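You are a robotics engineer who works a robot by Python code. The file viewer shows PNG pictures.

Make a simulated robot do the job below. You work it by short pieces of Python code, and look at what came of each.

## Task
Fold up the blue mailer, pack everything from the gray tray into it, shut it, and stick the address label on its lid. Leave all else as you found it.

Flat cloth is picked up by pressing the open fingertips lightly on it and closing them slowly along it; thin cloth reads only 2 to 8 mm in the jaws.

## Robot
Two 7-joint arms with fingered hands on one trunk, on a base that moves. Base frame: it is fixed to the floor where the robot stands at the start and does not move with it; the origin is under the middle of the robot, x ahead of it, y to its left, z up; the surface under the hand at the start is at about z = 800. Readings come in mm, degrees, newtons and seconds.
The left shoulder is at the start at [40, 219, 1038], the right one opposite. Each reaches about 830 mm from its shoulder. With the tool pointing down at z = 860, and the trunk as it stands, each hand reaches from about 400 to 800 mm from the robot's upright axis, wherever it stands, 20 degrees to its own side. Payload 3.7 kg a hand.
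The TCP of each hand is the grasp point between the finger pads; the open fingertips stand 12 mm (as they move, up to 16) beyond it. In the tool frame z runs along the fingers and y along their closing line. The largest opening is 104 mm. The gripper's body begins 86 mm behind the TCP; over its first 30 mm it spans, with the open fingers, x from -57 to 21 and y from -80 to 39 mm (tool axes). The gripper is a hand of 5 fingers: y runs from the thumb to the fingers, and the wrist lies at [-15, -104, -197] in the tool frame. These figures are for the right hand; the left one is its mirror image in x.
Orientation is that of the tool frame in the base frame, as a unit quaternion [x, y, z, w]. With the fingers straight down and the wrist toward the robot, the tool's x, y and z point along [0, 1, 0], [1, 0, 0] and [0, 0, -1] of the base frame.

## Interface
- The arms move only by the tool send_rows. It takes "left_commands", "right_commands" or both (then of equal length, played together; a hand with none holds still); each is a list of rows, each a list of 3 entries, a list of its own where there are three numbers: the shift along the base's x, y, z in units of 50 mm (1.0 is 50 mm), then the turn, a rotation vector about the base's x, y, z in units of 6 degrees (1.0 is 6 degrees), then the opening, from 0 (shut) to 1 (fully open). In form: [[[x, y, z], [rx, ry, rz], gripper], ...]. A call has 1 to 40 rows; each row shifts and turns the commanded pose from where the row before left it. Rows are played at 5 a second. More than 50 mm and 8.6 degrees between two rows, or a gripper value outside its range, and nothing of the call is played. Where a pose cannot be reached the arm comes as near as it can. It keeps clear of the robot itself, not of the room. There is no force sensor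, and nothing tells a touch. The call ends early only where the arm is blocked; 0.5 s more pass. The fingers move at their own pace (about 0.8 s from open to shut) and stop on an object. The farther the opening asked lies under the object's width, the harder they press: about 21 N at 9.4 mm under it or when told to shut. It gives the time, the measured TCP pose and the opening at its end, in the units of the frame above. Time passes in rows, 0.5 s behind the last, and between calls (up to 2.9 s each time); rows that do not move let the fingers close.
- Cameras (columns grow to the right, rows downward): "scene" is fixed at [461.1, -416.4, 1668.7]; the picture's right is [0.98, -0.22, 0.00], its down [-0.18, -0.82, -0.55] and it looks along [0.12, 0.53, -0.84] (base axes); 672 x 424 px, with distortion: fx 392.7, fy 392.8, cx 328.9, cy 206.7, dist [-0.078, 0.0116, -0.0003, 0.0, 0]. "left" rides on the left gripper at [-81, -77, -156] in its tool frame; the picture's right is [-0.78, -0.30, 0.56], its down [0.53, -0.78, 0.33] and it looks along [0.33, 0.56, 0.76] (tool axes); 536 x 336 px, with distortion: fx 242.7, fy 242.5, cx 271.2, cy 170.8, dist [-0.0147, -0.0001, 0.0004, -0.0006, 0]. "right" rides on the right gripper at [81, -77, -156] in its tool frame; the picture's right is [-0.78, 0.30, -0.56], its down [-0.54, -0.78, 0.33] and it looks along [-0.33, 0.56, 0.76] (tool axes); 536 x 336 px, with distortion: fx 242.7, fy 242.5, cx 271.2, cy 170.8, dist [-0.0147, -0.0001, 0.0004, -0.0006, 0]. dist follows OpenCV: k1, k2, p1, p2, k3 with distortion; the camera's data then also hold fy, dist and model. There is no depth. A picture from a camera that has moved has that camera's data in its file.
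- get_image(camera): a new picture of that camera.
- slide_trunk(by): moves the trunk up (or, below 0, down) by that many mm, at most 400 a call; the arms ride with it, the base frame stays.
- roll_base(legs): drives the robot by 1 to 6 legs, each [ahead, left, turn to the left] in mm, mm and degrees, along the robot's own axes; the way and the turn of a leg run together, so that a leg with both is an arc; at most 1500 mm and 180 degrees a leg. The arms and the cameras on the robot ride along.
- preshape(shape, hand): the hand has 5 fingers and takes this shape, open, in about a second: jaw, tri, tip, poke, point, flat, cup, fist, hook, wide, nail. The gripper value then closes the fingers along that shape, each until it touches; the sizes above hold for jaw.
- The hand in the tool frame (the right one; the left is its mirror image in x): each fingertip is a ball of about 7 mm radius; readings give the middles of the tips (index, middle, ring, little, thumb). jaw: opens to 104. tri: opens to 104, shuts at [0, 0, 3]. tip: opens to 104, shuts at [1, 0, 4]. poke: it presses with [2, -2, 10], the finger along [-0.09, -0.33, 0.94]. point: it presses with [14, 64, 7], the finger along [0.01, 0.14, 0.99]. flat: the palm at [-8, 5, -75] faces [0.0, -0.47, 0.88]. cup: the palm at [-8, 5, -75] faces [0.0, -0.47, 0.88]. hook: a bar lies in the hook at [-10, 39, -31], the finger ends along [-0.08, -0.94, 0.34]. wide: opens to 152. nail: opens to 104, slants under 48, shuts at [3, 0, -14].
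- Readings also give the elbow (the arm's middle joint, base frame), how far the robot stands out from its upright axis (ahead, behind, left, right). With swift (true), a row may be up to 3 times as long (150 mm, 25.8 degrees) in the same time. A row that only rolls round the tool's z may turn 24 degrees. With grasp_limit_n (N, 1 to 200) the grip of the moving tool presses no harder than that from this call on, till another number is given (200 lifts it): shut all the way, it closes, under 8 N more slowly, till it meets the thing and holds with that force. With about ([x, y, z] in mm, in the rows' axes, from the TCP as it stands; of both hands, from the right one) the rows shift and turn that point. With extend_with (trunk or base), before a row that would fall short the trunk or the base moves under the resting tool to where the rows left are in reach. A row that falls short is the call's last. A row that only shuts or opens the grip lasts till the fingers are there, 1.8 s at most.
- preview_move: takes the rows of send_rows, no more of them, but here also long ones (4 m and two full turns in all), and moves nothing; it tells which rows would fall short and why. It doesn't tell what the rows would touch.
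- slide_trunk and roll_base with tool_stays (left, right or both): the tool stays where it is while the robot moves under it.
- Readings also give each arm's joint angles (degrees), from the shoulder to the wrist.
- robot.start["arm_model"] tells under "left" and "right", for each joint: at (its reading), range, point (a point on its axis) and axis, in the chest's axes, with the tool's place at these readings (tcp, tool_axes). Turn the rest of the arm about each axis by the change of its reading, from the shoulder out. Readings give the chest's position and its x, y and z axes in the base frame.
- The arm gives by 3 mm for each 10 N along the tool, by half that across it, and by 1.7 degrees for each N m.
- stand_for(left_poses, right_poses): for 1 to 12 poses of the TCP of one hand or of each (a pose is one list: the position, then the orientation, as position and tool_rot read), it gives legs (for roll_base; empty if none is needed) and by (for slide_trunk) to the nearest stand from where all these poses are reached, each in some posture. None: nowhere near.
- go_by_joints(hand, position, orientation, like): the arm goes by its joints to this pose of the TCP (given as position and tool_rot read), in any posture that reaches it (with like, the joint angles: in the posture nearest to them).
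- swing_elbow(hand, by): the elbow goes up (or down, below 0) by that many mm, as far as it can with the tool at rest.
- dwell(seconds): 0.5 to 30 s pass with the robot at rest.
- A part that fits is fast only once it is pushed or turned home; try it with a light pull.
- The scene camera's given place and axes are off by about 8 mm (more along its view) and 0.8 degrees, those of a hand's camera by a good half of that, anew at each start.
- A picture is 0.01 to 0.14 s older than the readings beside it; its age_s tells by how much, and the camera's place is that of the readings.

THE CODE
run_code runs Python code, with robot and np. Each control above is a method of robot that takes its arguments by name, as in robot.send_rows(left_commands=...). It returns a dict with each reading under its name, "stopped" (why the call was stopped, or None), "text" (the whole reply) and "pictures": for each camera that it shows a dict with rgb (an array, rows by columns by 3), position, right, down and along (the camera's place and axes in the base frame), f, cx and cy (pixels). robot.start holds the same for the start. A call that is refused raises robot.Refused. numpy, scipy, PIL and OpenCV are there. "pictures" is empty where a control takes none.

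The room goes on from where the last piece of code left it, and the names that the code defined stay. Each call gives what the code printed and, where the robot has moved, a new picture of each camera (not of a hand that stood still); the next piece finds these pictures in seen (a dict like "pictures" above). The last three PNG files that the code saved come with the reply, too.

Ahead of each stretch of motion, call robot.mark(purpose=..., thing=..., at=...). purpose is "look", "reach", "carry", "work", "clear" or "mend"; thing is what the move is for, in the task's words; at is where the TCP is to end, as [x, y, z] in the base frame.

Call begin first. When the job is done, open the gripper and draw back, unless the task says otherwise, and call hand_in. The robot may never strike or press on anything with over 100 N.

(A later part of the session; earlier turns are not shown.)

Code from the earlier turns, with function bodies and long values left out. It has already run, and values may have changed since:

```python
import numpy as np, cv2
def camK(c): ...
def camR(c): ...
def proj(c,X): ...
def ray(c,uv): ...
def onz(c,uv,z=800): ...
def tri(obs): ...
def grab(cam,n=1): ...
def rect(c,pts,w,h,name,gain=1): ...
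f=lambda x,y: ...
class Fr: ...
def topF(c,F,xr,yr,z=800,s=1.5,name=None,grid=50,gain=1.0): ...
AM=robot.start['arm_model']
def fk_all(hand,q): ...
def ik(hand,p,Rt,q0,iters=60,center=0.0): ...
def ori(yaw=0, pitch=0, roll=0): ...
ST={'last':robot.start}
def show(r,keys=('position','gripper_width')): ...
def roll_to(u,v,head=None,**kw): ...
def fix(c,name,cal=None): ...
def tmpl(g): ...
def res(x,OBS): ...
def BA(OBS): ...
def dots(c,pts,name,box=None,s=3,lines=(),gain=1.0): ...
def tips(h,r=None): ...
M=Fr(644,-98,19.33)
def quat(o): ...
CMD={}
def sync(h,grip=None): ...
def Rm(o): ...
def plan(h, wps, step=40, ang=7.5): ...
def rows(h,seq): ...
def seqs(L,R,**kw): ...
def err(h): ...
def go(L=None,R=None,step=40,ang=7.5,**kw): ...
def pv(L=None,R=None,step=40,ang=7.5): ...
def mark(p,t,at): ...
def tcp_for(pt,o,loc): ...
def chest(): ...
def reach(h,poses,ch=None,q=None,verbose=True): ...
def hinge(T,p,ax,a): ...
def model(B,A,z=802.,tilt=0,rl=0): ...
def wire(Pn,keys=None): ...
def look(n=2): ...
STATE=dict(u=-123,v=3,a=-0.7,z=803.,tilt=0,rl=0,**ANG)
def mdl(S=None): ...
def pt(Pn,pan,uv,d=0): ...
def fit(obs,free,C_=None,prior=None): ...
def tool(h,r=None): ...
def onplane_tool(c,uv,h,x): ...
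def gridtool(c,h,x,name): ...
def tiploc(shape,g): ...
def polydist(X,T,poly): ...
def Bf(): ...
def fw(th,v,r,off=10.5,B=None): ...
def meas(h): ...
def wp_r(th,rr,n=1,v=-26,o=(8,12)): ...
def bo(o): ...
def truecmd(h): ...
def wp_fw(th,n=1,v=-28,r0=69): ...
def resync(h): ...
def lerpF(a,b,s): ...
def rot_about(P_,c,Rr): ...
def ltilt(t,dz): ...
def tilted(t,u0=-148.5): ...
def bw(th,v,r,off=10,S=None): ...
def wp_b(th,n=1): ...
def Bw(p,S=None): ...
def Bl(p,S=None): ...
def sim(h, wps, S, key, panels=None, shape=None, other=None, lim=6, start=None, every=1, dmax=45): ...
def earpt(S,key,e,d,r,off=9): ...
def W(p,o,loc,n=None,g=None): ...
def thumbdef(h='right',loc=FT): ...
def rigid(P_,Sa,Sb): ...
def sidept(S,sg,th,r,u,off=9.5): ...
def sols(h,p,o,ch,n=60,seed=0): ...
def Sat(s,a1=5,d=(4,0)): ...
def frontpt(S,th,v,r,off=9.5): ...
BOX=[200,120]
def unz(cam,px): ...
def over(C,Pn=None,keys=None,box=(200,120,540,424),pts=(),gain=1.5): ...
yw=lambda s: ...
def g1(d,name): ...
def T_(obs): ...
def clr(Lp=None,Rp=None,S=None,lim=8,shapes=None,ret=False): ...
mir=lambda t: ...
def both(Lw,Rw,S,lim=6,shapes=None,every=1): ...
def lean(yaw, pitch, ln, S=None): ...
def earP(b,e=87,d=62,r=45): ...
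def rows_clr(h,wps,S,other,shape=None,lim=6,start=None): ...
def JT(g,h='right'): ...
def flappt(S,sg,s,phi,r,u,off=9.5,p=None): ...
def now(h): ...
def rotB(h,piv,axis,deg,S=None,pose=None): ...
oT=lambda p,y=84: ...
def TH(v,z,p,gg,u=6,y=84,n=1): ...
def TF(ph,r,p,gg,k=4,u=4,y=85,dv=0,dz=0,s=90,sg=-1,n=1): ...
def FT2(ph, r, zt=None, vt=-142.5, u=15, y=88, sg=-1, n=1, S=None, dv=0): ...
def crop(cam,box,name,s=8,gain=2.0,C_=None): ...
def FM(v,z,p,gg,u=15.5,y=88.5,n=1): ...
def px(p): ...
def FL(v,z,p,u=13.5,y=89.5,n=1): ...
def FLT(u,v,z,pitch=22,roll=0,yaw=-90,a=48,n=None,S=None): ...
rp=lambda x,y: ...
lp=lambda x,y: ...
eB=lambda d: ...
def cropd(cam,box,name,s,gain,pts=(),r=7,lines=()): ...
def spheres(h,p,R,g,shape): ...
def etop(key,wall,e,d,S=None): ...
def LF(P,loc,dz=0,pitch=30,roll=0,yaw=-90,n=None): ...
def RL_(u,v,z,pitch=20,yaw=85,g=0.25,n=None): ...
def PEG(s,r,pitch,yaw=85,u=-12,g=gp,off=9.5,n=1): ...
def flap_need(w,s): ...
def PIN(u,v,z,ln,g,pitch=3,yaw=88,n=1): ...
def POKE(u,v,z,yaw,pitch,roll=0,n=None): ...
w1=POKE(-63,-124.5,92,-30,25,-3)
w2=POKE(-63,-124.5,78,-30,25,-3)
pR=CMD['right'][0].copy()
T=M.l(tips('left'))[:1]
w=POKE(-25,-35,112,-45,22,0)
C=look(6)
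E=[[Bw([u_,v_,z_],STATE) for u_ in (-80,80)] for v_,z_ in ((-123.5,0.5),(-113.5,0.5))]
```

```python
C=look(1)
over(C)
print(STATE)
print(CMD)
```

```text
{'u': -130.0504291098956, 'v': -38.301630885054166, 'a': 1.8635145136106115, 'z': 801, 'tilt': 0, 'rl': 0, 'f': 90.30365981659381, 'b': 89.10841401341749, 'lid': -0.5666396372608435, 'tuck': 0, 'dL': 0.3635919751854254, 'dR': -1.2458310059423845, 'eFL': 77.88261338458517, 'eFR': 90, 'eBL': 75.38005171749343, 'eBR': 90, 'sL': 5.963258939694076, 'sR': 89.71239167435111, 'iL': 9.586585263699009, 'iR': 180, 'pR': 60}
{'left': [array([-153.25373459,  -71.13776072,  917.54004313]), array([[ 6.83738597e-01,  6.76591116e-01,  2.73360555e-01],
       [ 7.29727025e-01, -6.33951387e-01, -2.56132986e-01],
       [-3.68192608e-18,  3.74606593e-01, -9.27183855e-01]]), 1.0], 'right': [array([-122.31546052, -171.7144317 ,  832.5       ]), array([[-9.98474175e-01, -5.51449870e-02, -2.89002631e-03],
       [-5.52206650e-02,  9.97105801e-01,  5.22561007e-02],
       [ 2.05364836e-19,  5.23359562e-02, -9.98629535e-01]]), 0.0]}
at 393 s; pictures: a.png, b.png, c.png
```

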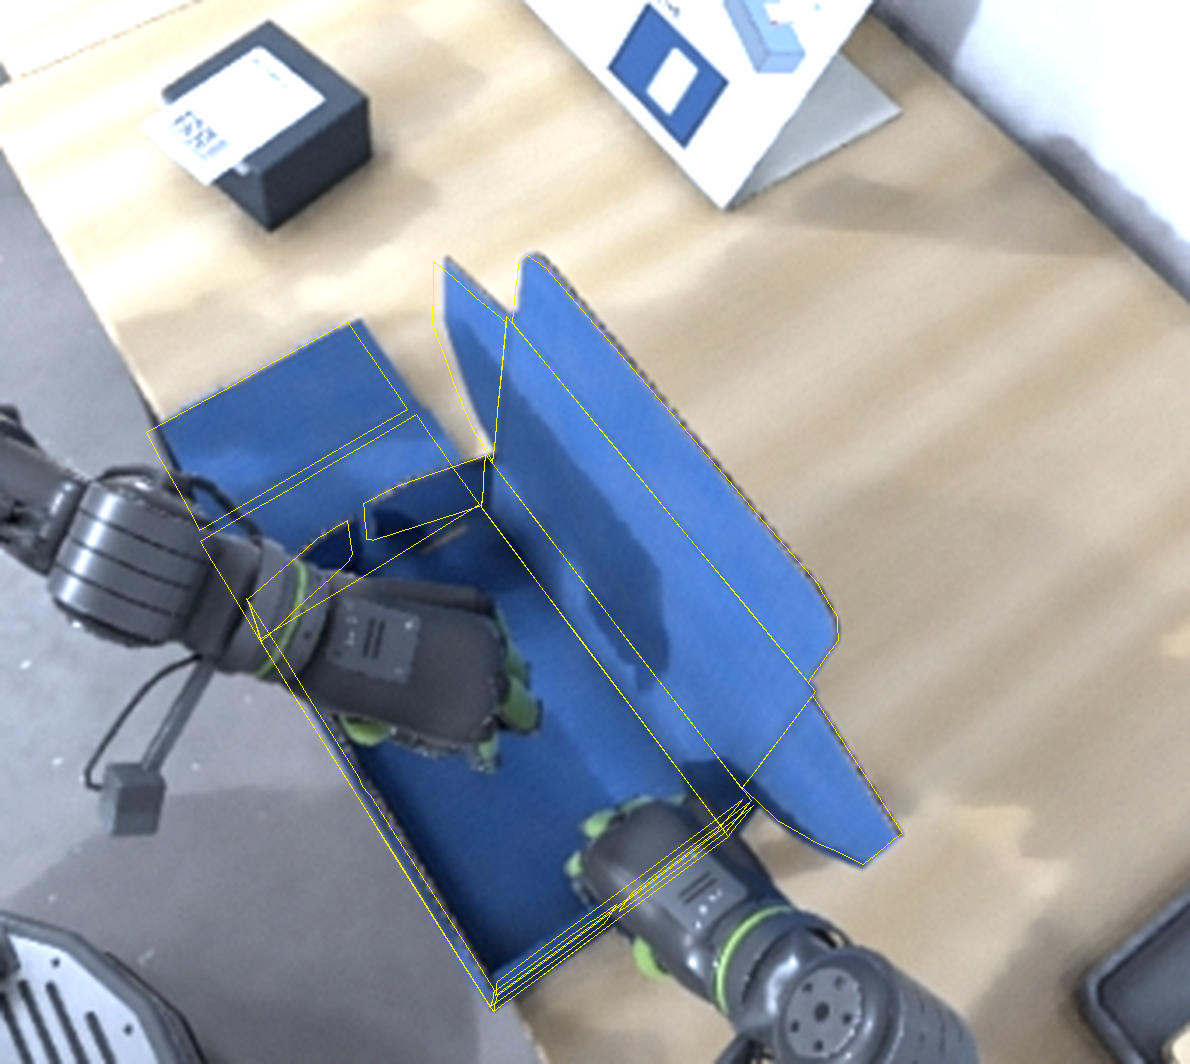

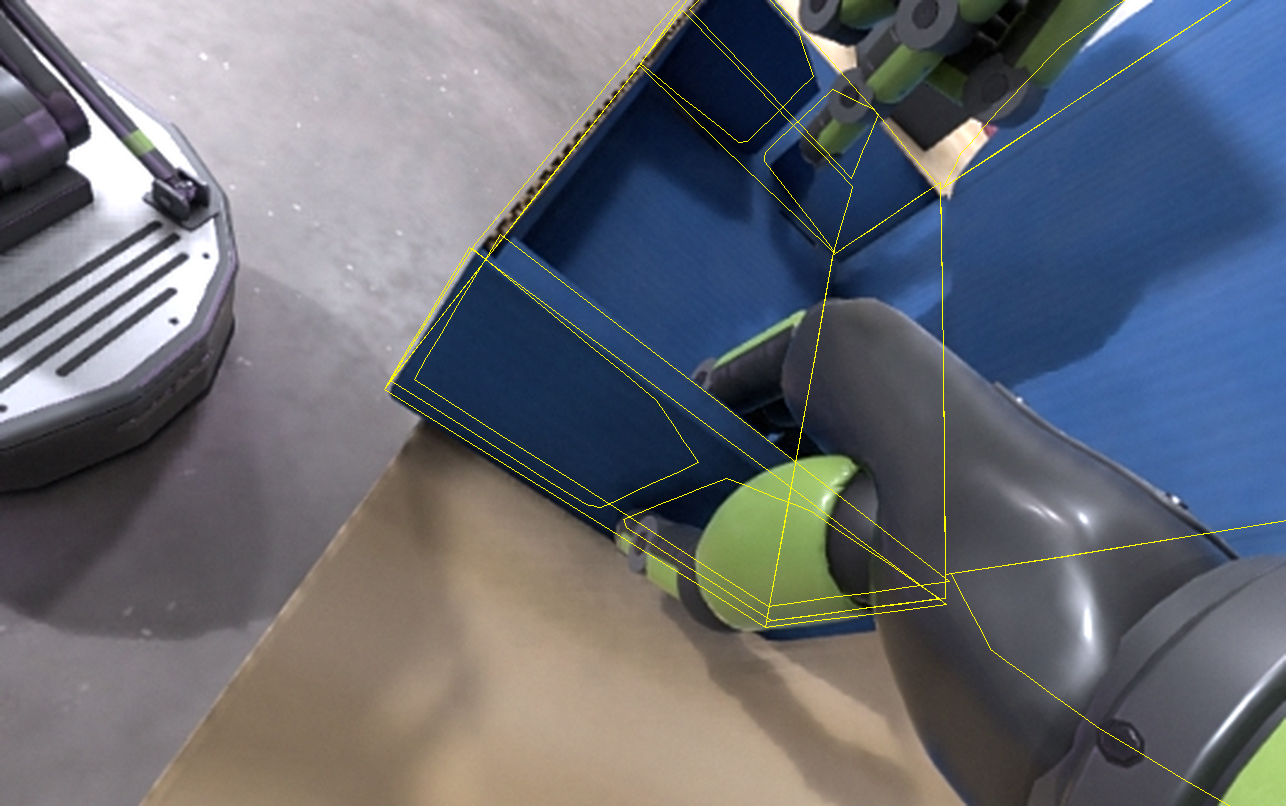

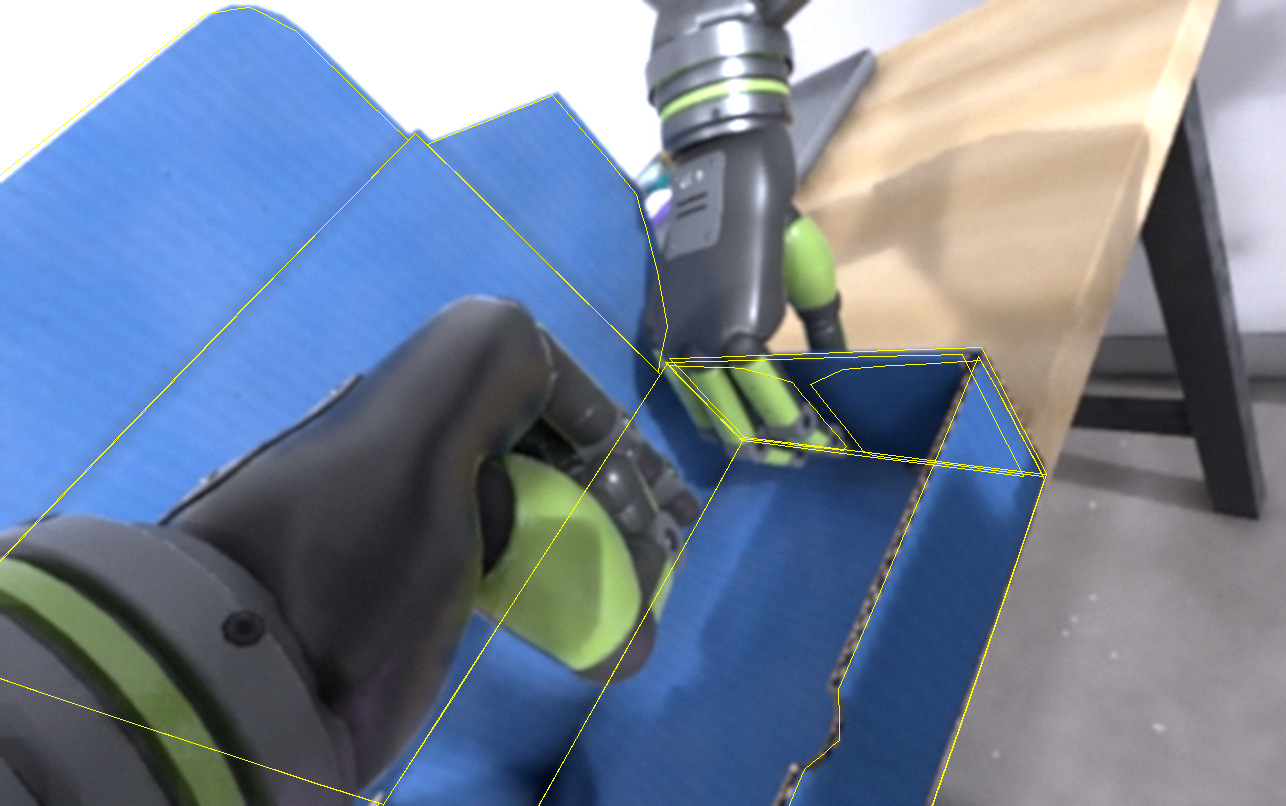

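```python
C=look(4)
crop('scene',(230,180,370,320),'a.png',8,1.6)
crop('right',(240,0,440,130),'b.png',6,2.2)
```

```text
at 393 s; pictures: a.png, b.png
```

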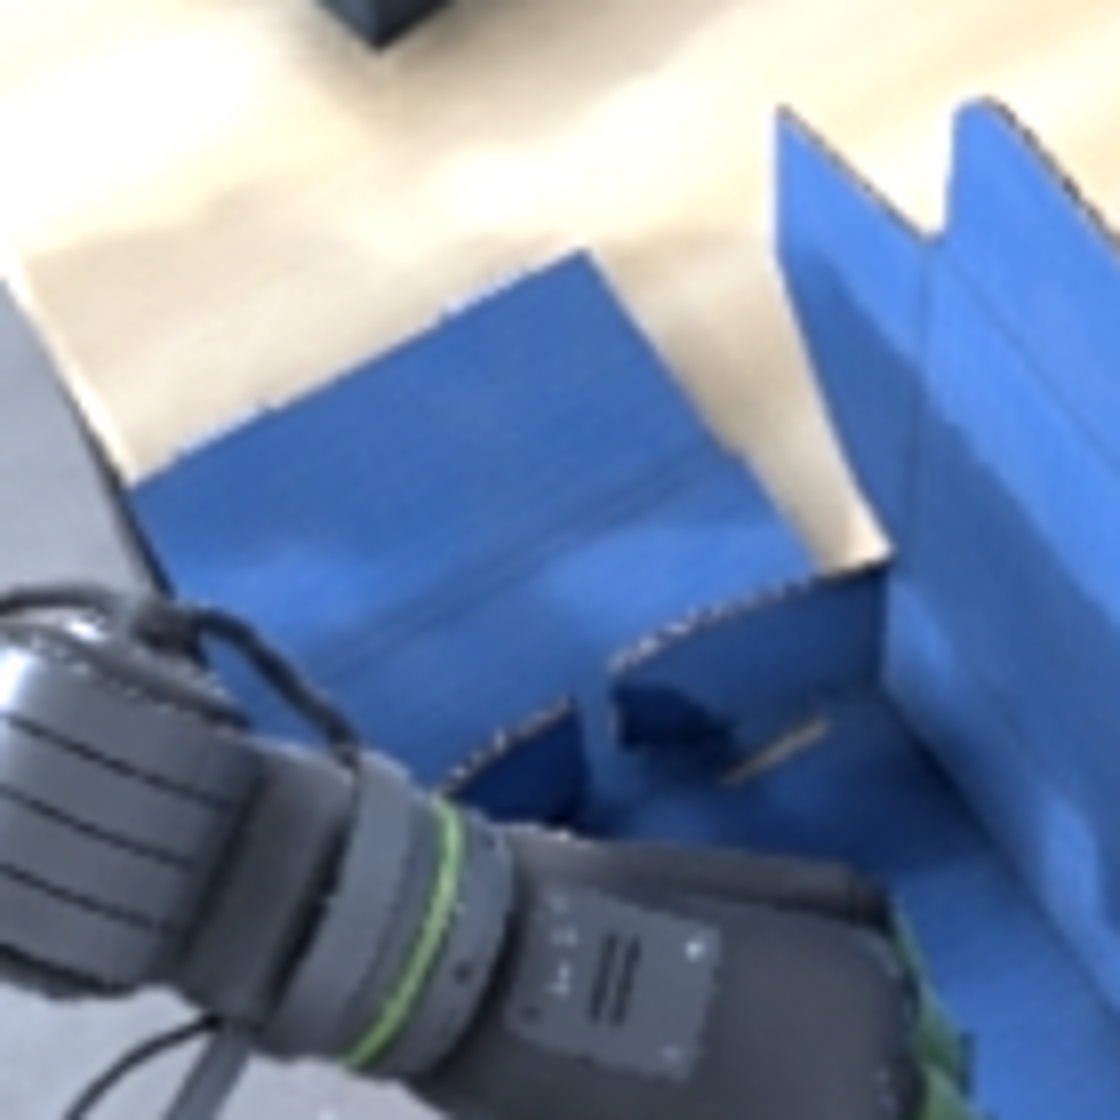

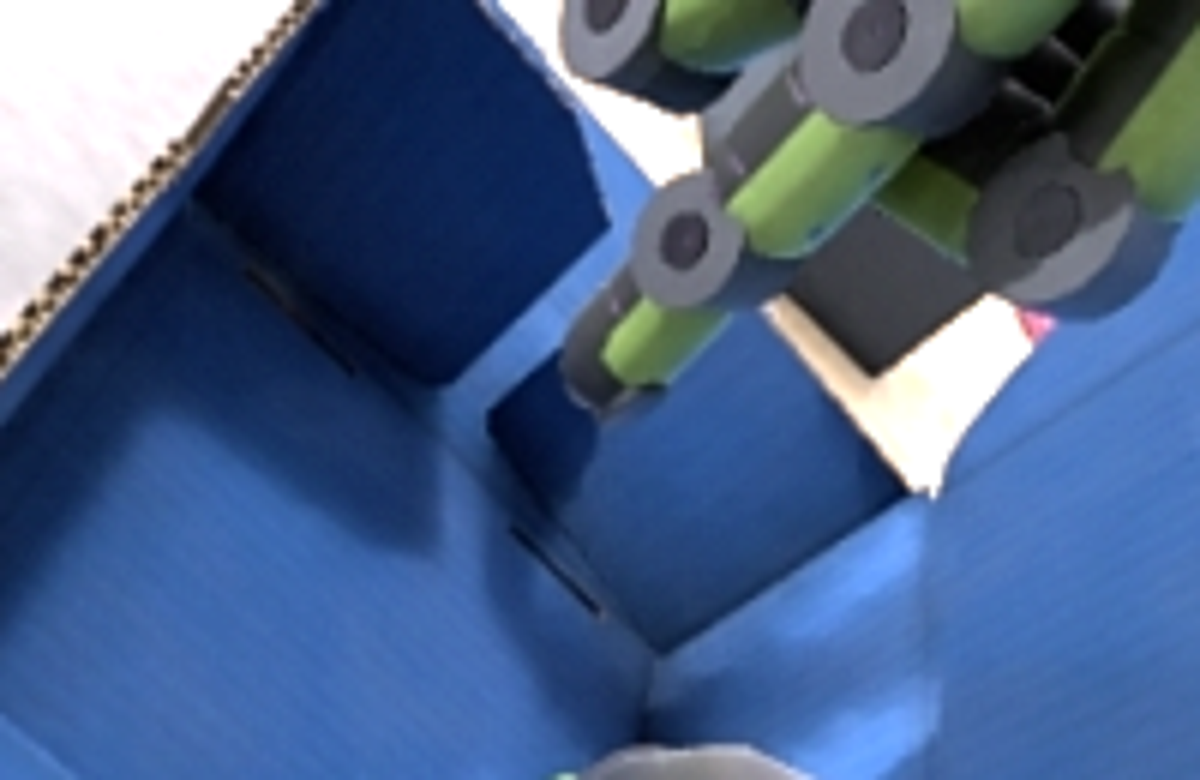

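```python
def cz(cam,box,s,p):
    o=np.array(box[:2])+np.array(p)/s
    return tuple((o-BOX[:2])*3.5) if cam=='scene' else tuple(o*2.4)
sb=(230,180); rb=(240,0)
S_=lambda p:cz('scene',sb,8,p); R_=lambda p:cz('right',rb,6,p)
obs=[('scene','iL',(80,292.7),S_((587,250))),('scene','iL',(-80,292.7),S_((128,490))),('scene','sL',(85.5,210),S_((745,455))),
('scene','dL',(300,189.6),S_((781,106))),('scene','lid',(330,121),S_((935,238))),('scene','b',(163,129),S_((888,560))),
('scene','eBL',(146,210),S_((610,668))),('scene','eFL',(-146,210),S_((575,700))),('scene','base',(45.3,125.6),S_((775,752))),
('right','eFL',(-146,210),R_((610,225))),('right','eFL',(-157,186),R_((578,108))),('right','eBL',(92,210),R_((487,415))),('right','b',(163,129),R_((915,492))),
('right','base',(45.3,125.6),R_((558,570))),('right','base',(-45.3,125.6),R_((300,320))),
('scene','dR',(300,-189.6),(903,833)),('scene','lid',(330,-121),(815,695)),('scene','f',(-163,-129),(494,1010)),
('left','f',(-163,-129),(1044,475)) if False else ('left','f',(-85.5,-129),(1044,475)),
]
obs=obs[:-2]
keep=dict(STATE)
fit(obs,['u','v','a','sL','iL','eFL','eBL','b','f','lid','dL'])
over(C)
```

```text
{'u': -124.3, 'v': -39.1, 'a': 0.9, 'sL': 8.0, 'iL': 2.6, 'eFL': 78.0, 'eBL': 75.6, 'b': 91.2, 'f': 90.7, 'lid': -2.2, 'dL': -2.1} res [0.4 0.6 0.6 0.3 0.5 0.7 0.1 0.9 0.6 1.  0.7 0.9 3.1 0.4 0.4 1.7 0.8]
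at 393 s; pictures: a.png, b.png, c.png
```

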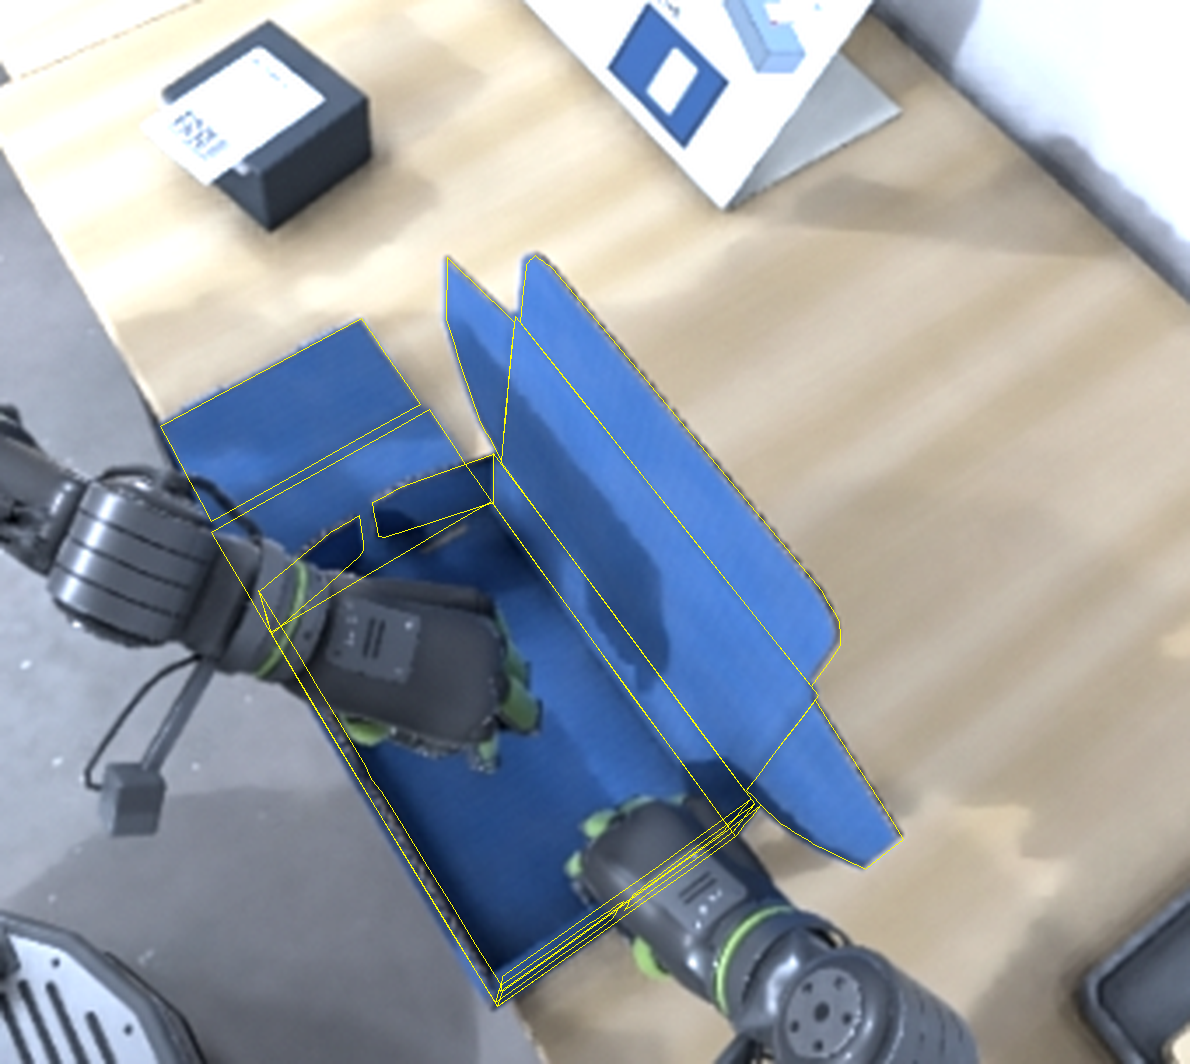

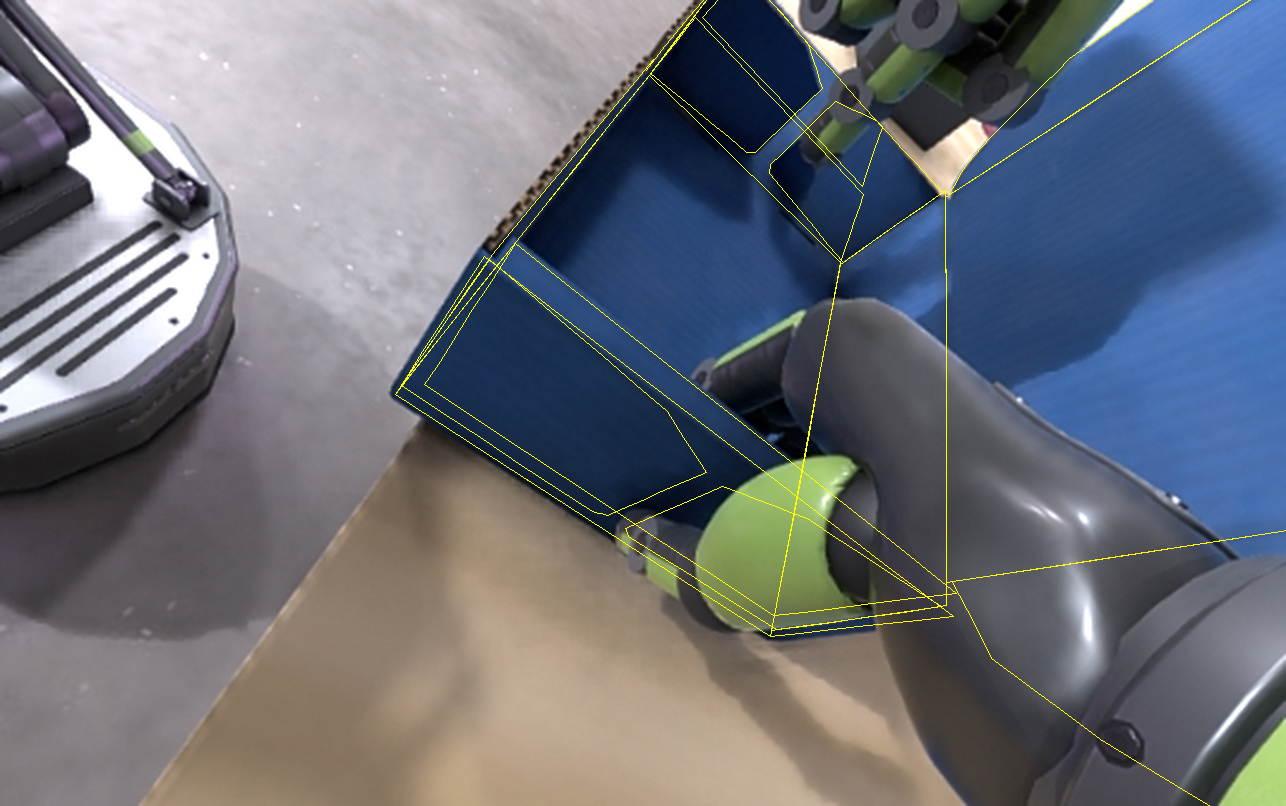

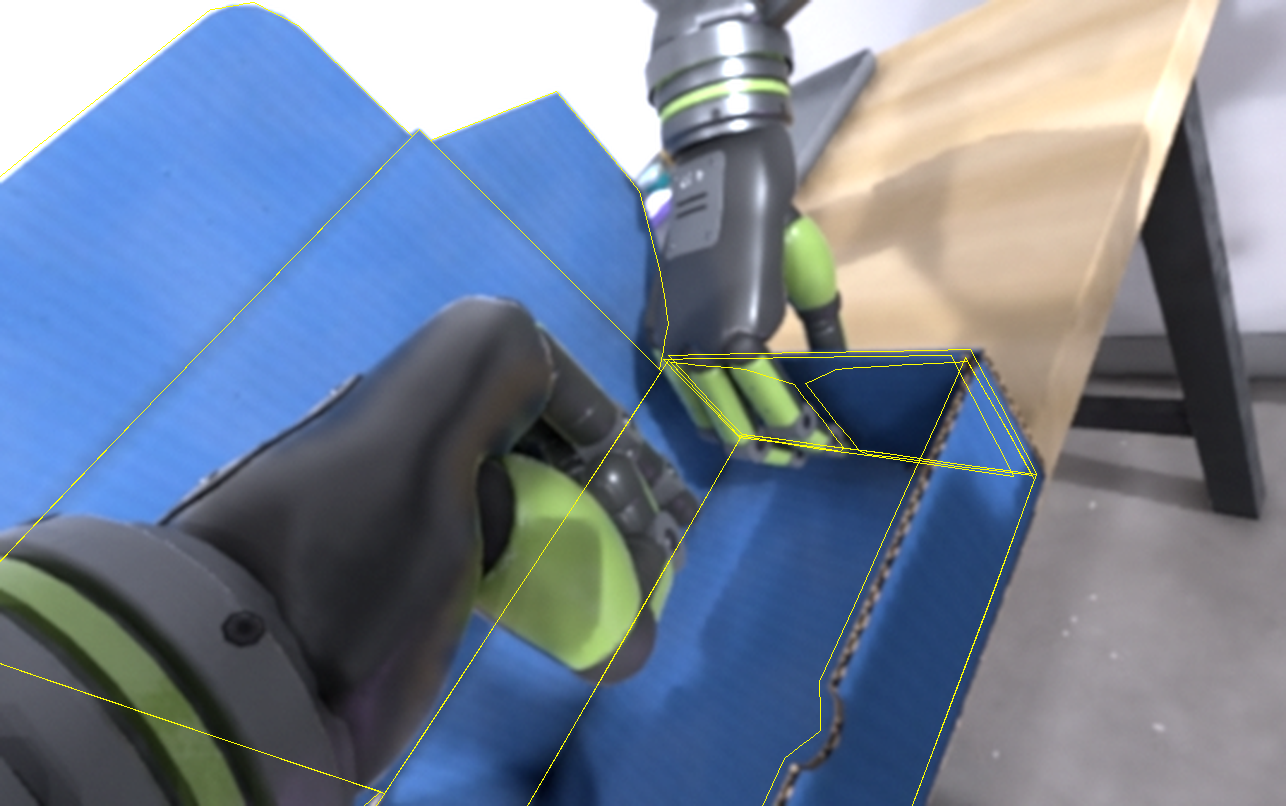

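```python
obs2=obs+[('left','f',(-163,-11),(833,686)),('left','f',(-163,11),(792,766)),('left','f',((-163,-129),(-163,0)),(940,440)),('left','f',((-85.5,-129),(-85.5,0)),(960,715)),
('right','f',((-163,-129),(-163,129)),(600,117)),('right','f',(-85.5,-129),(394,393)),('scene','f',(-85.5,-129),(494,1008)),('scene','f',((-163,-129),(-163,129)),(420,875)),
('left','dR',(300,-189.6),(556,93)),('left','lid',(330,-121),(416,130))]
fit(obs2,['u','v','a','sL','iL','eFL','eBL','b','f','lid','dL','dR'])
P=mdl(); print('flap tip B',Bl(pt(P,'iL',(0,292.7))),'wall top',Bl(pt(P,'sL',(0,210))))
for k in [(300,189.6),(236,189.6),(200,166),(176,146)]: print('dL',Bl(pt(P,'dL',k)).round(1))
print('right tips B',Bl(M.l(tips('right'))).round(1))
for g in (0,.25,.5,.75,1):
    A,n=spheres('left',np.zeros(3),np.eye(3),g,'jaw'); print(g,JT(g,'left')[[0,1,4]].round(0).tolist(),A[n=='thumb'][0].round(),A[n=='thumbP'][0].round(),A[n=='middle'][0].round())
```

```text
{'u': -125.6, 'v': -39.2, 'a': 0.7, 'sL': 9.2, 'iL': 0.2, 'eFL': 80.6, 'eBL': 75.7, 'b': 90.9, 'f': 89.5, 'lid': -2.3, 'dL': -1.3, 'dR': -3.2} res [0.3 0.6 0.6 0.5 0.8 0.5 0.1 1.4 0.2 1.5 0.6 1.4 3.1 0.8 0.5 1.6 1.  2.2
 0.7 0.7 3.8 3.  3.6 1.3 1.5 0.6 1.7]
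flap tip B [-2.77632218e-15  2.90570507e+02  2.46140611e+01] wall top [1.64969771e-15 2.08983934e+02 1.10892818e+01]
dL [ 89.3 189.6 212.9]
dL [ 87.7 189.6 148.9]
dL [ 86.3 166.  113. ]
dL [ 85.2 146.   89. ]
right tips B [[  -6.4 -119.1   26.8]
 [  11.5 -118.4   27.3]
 [  27.2 -116.9   30.2]
 [  41.9 -118.7   42. ]
 [   1.1 -137.3   26.9]]
0 [[-6.0, 7.0, 4.0], [11.0, 7.0, 4.0], [-0.0, -8.0, 3.0]] [  0. -16. -20.   9.] [  0. -26. -48.  11.] [ 12.  39. -33.   9.]
0.25 [[-6.0, 20.0, 4.0], [11.0, 20.0, 4.0], [-0.0, -21.0, 3.0]] [  0. -28. -18.   9.] [  0. -30. -48.  11.] [ 12.  50. -35.   9.]
0.5 [[-6.0, 33.0, 4.0], [11.0, 33.0, 4.0], [-0.0, -34.0, 2.0]] [  0. -41. -19.   9.] [  0. -35. -48.  11.] [ 12.  58. -38.   9.]
0.75 [[-6.0, 46.0, 3.0], [11.0, 46.0, 4.0], [-0.0, -47.0, 2.0]] [  0. -49. -20.   9.] [  0. -40. -48.  11.] [ 12.  64. -42.   9.]
1 [[-6.0, 59.0, 3.0], [11.0, 59.0, 4.0], [-0.0, -60.0, 2.0]] [  0. -53. -19.   9.] [  0. -44. -48.  11.] [ 12.  67. -44.   9.]
at 393 s; pictures: none, as the robot has not moved
```

```python
STATE.update(iL=1.5,sL=8.8)
print(AM['left']['range'])
def TL(v,z,p,g,u=-8,y=85,n=None,k=4): return W(Bw([u,v,z]),(STATE['a']-y,p),JT(g,'left')[k],n,g)
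def TFL(ph,r,p,g,s=5,u=-8,y=85,n=1,off=10.5): return W(flappt(STATE,1,s,ph,r,u,off),(STATE['a']-y,p),JT(g,'left')[4],n,g)
ws=[TL(310,90,25,1),TL(292,12,25,.5),TFL(45,70,22,.5),TFL(90,64,18,.5),TFL(160,57,18,.5),TL(228,48,5,.85),TL(190,70,-8,.5),TL(190,70,-20,.5)]
o=reach('left',[(w[0],w[1]) for w in ws])
for w in ws: clr(w[:3],CMD['right'],STATE,10,{'left':'jaw'})
```

```text
[[-66.0, 170.0], [-23.0, 147.0], [-147.0, 147.0], [2.0, 144.0], [-164.0, 164.0], [-115.0, 115.0], [-172.0, 172.0]]
left [-132, 217, 920] (-84.29529130215612, 25) [66, 40, -33, 62, 112, -92, -65] ok 0 0 elb [-409, 403, 950] wr [-135, 396, 1054]
left [-134, 223, 831] (-84.29529130215612, 25) [56, 39, -32, 60, 110, -89, -74] ok 0 0 elb [-425, 400, 910] wr [-137, 402, 966]
left [-134, 199, 873] (-84.29529130215612, 22) [61, 38, -33, 65, 107, -89, -65] ok 0 0 elb [-414, 396, 925] wr [-136, 370, 1016]
left [-133, 148, 890] (-84.29529130215612, 18) [65, 35, -38, 70, 104, -86, -56] ok 0 0 elb [-397, 380, 936] wr [-134, 309, 1046]
left [-132, 87, 852] (-84.29529130215612, 18) [61, 30, -42, 73, 100, -78, -54] ok 0 0 elb [-391, 355, 915] wr [-133, 248, 1007]
left [-131, 137, 857] (-84.29529130215612, 5) [69, 33, -48, 71, 97, -86, -52] ok 0 0 elb [-384, 369, 951] wr [-128, 259, 1045]
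left [-133, 117, 870] (-84.29529130215612, -8) [78, 28, -59, 70, 92, -89, -45] ok 0 0 elb [-361, 342, 988] wr [-125, 194, 1080]
left [-133, 118, 863] (-84.29529130215612, -20) [84, 24, -69, 67, 89, -92, -42] ok 0 0 elb [-349, 320, 1013] wr [-121, 150, 1084]
LR 286 index/middleP | r:eFR indexP4,index-4,thumb3 | r:eBR indexP8,index2,middle-3,ring-2,little0,thumbP9,thumb1 | r:sR indexP7,index-1,middle-1,ring1,little3,thumbP6,thumb-2 | r:iR indexP-2,index-8,middle-8,ring-8,littleP8,little-6,thumb7
LR 305 middleP/middleP | l:table 7 thumb | l:iL thumbP8,thumb-0 | r:eFR indexP4,index-4,thumb3 | r:eBR indexP8,index2,middle-3,ring-2,little0,thumbP9,thumb1 | r:sR indexP7,index-1,middle-1,ring1,little3,thumbP6,thumb-2 | r:iR indexP-2,index-8,middle-8,ring-8,littleP8,little-6,thumb7 | l:DISP 29 wrist
LR 281 middleP/middleP | r:eFR indexP4,index-4,thumb3 | r:eBR indexP8,index2,middle-3,ring-2,little0,thumbP9,thumb1 | r:sR indexP7,index-1,middle-1,ring1,little3,thumbP6,thumb-2 | r:iR indexP-2,index-8,middle-8,ring-8,littleP8,little-6,thumb7
LR 228 middleP/middleP | r:eFR indexP4,index-4,thumb3 | r:eBR indexP8,index2,middle-3,ring-2,little0,thumbP9,thumb1 | r:sR indexP7,index-1,middle-1,ring1,little3,thumbP6,thumb-2 | r:iR indexP-2,index-8,middle-8,ring-8,littleP8,little-6,thumb7
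LR 164 middleP/middleP | l:eFL thumb5 | l:eBL thumb9 | r:eFR indexP4,index-4,thumb3 | r:eBR indexP8,index2,middle-3,ring-2,little0,thumbP9,thumb1 | r:sR indexP7,index-1,middle-1,ring1,little3,thumbP6,thumb-2 | r:iR indexP-2,index-8,middle-8,ring-8,littleP8,little-6,thumb7
LR 195 middleP/middleP | l:eFL index9 | l:eBL ring8,little2 | r:eFR indexP4,index-4,thumb3 | r:eBR indexP8,index2,middle-3,ring-2,little0,thumbP9,thumb1 | r:sR indexP7,index-1,middle-1,ring1,little3,thumbP6,thumb-2 | r:iR indexP-2,index-8,middle-8,ring-8,littleP8,little-6,thumb7
LR 174 middleP/middleP | l:eBL little10 | r:eFR indexP4,index-4,thumb3 | r:eBR indexP8,index2,middle-3,ring-2,little0,thumbP9,thumb1 | r:sR indexP7,index-1,middle-1,ring1,little3,thumbP6,thumb-2 | r:iR indexP-2,index-8,middle-8,ring-8,littleP8,little-6,thumb7
LR 168 middleP/middleP | l:eFL index7 | l:eBL ring8,little8 | r:eFR indexP4,index-4,thumb3 | r:eBR indexP8,index2,middle-3,ring-2,little0,thumbP9,thumb1 | r:sR indexP7,index-1,middle-1,ring1,little3,thumbP6,thumb-2 | r:iR indexP-2,index-8,middle-8,ring-8,littleP8,little-6,thumb7
at 393 s; pictures: none, as the robot has not moved
```

```python
w0=TL(318,62,25,1)
wps=[(Bw([-20,90,118]),ori(STATE['a']-65,24),1.0),(w0[0],w0[1],1.0)]
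rows_clr('left',wps,STATE,CMD['right'],'poke',12)
mark('reach','left side flap of the mailer',w0[0])
r=go(L=wps)
r=robot.preshape(shape='jaw',hand='left'); show(r); CMD['left'][2]=1.0
C=look(2); over(C)
```

```text
0 
1 
2 
3 
4 
5 
6 
7 
8 
t 395.7 stopped None base [-3.9, -332.2, 18.8] chest [-1.9, -331.9, 1035.2]
  left M [-131.4  223.2  893.3] w 0.0 poke q [62, 38, -29, 62, 108, -93, -66]
  right M [-123.4 -169.3  832.7] w 11.3 jaw q [74, 30, -56, 60, 102, -89, -68]
  err left [ 0.7 -2.2  1.6] [-0.1 -0.2  0.3] tips [[-134.2, 222.6, 890.8], [-125.1, 247.6, 934.4], [-139.7, 242.4, 929.5]]
t 396.6 stopped None base [-3.9, -332.2, 18.8] chest [-1.8, -331.8, 1035.2]
  left M [-130.5  222.4  893.1] w 96.6 jaw q [62, 38, -29, 61, 108, -94, -67]
  right M [-123.2 -169.   832.7] w 10.3 jaw q [74, 30, -56, 60, 102, -89, -68]
at 402 s; pictures: scene, left, a.png, b.png, c.png
```

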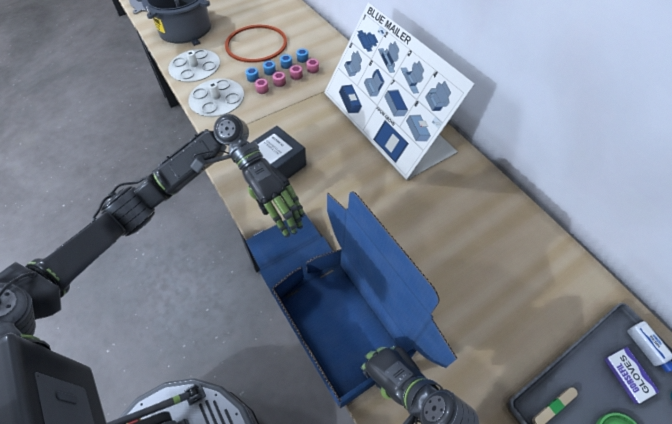

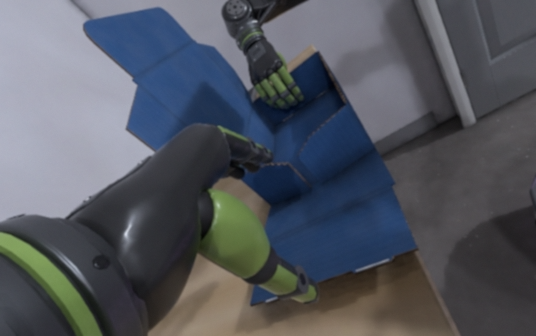

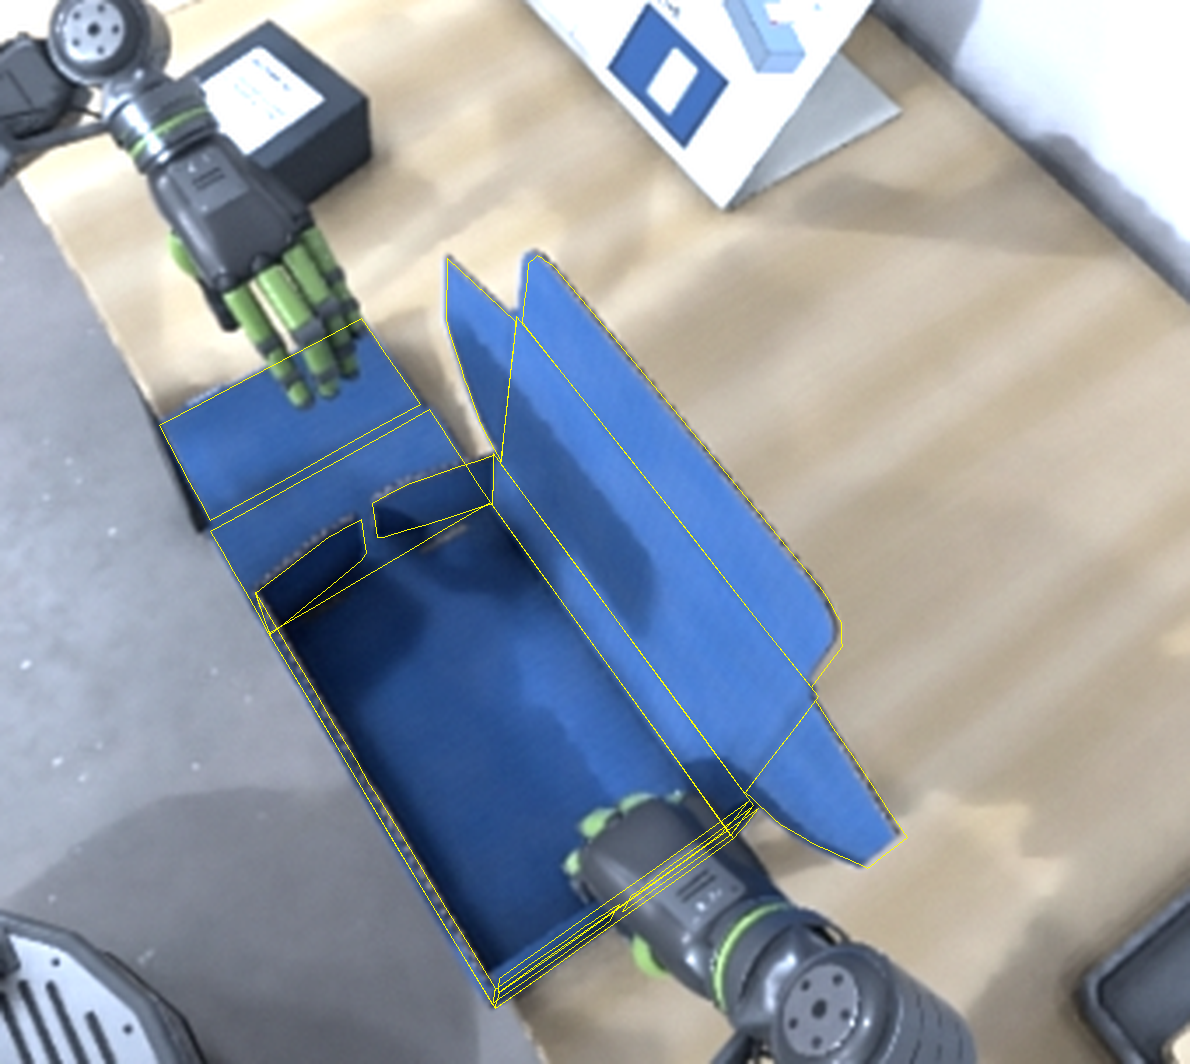

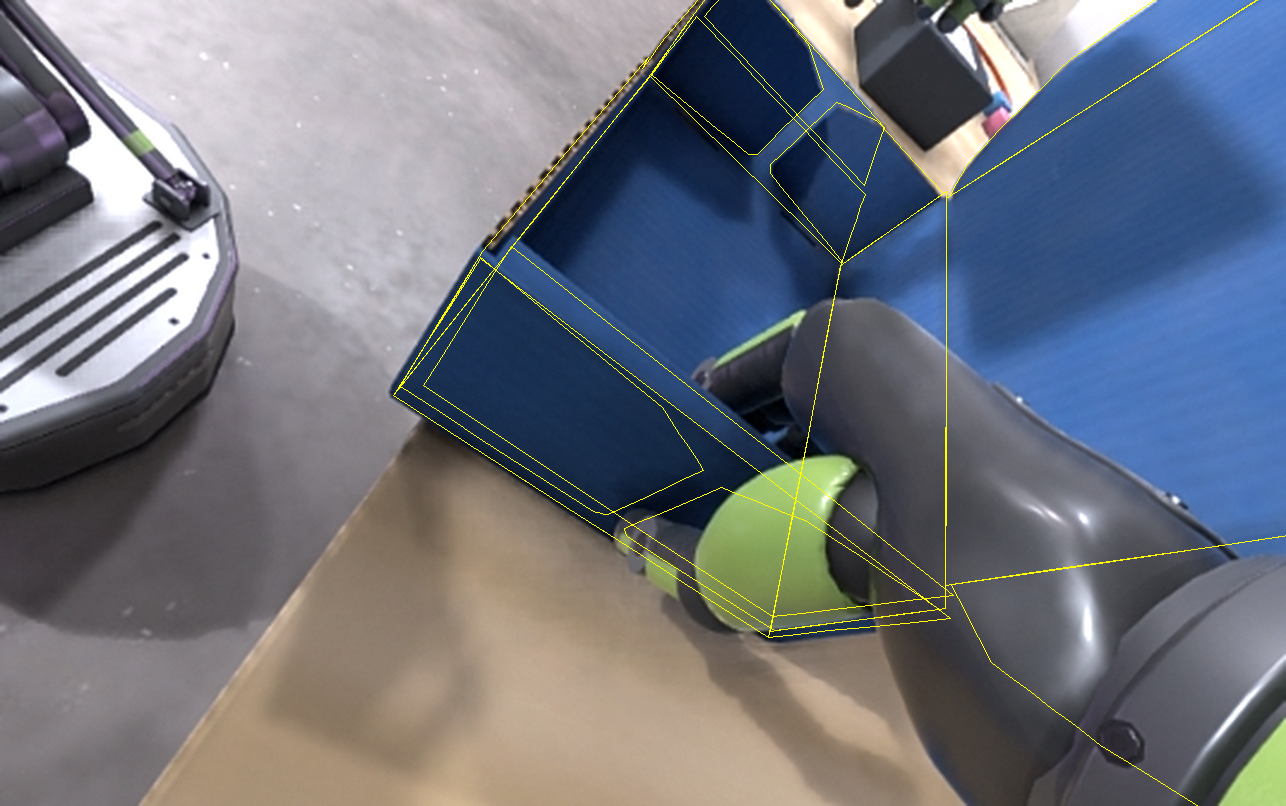

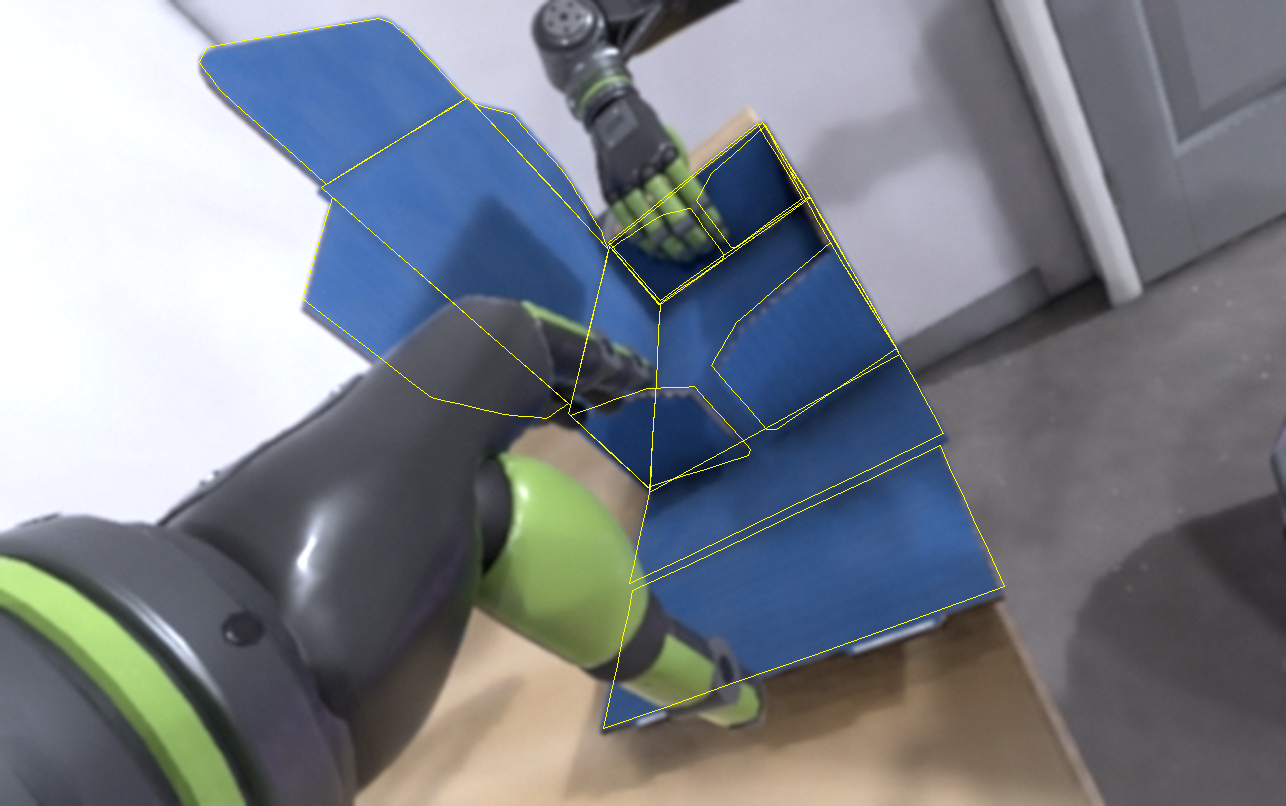

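```python
crop('left',(230,150,440,320),'a.png',6,1.8)
crop('scene',(230,180,370,320),'b.png',8,1.5)
print(Bl(M.l(tips('left'))).round(1))
```

```text
[[ -2.2 209.4 110.5]
 [ 13.5 209.7 110. ]
 [ 29.9 214.5 112.4]
 [ 43.9 228.  124. ]
 [ -5.4 312.7  64.3]]
at 402 s; pictures: a.png, b.png
```

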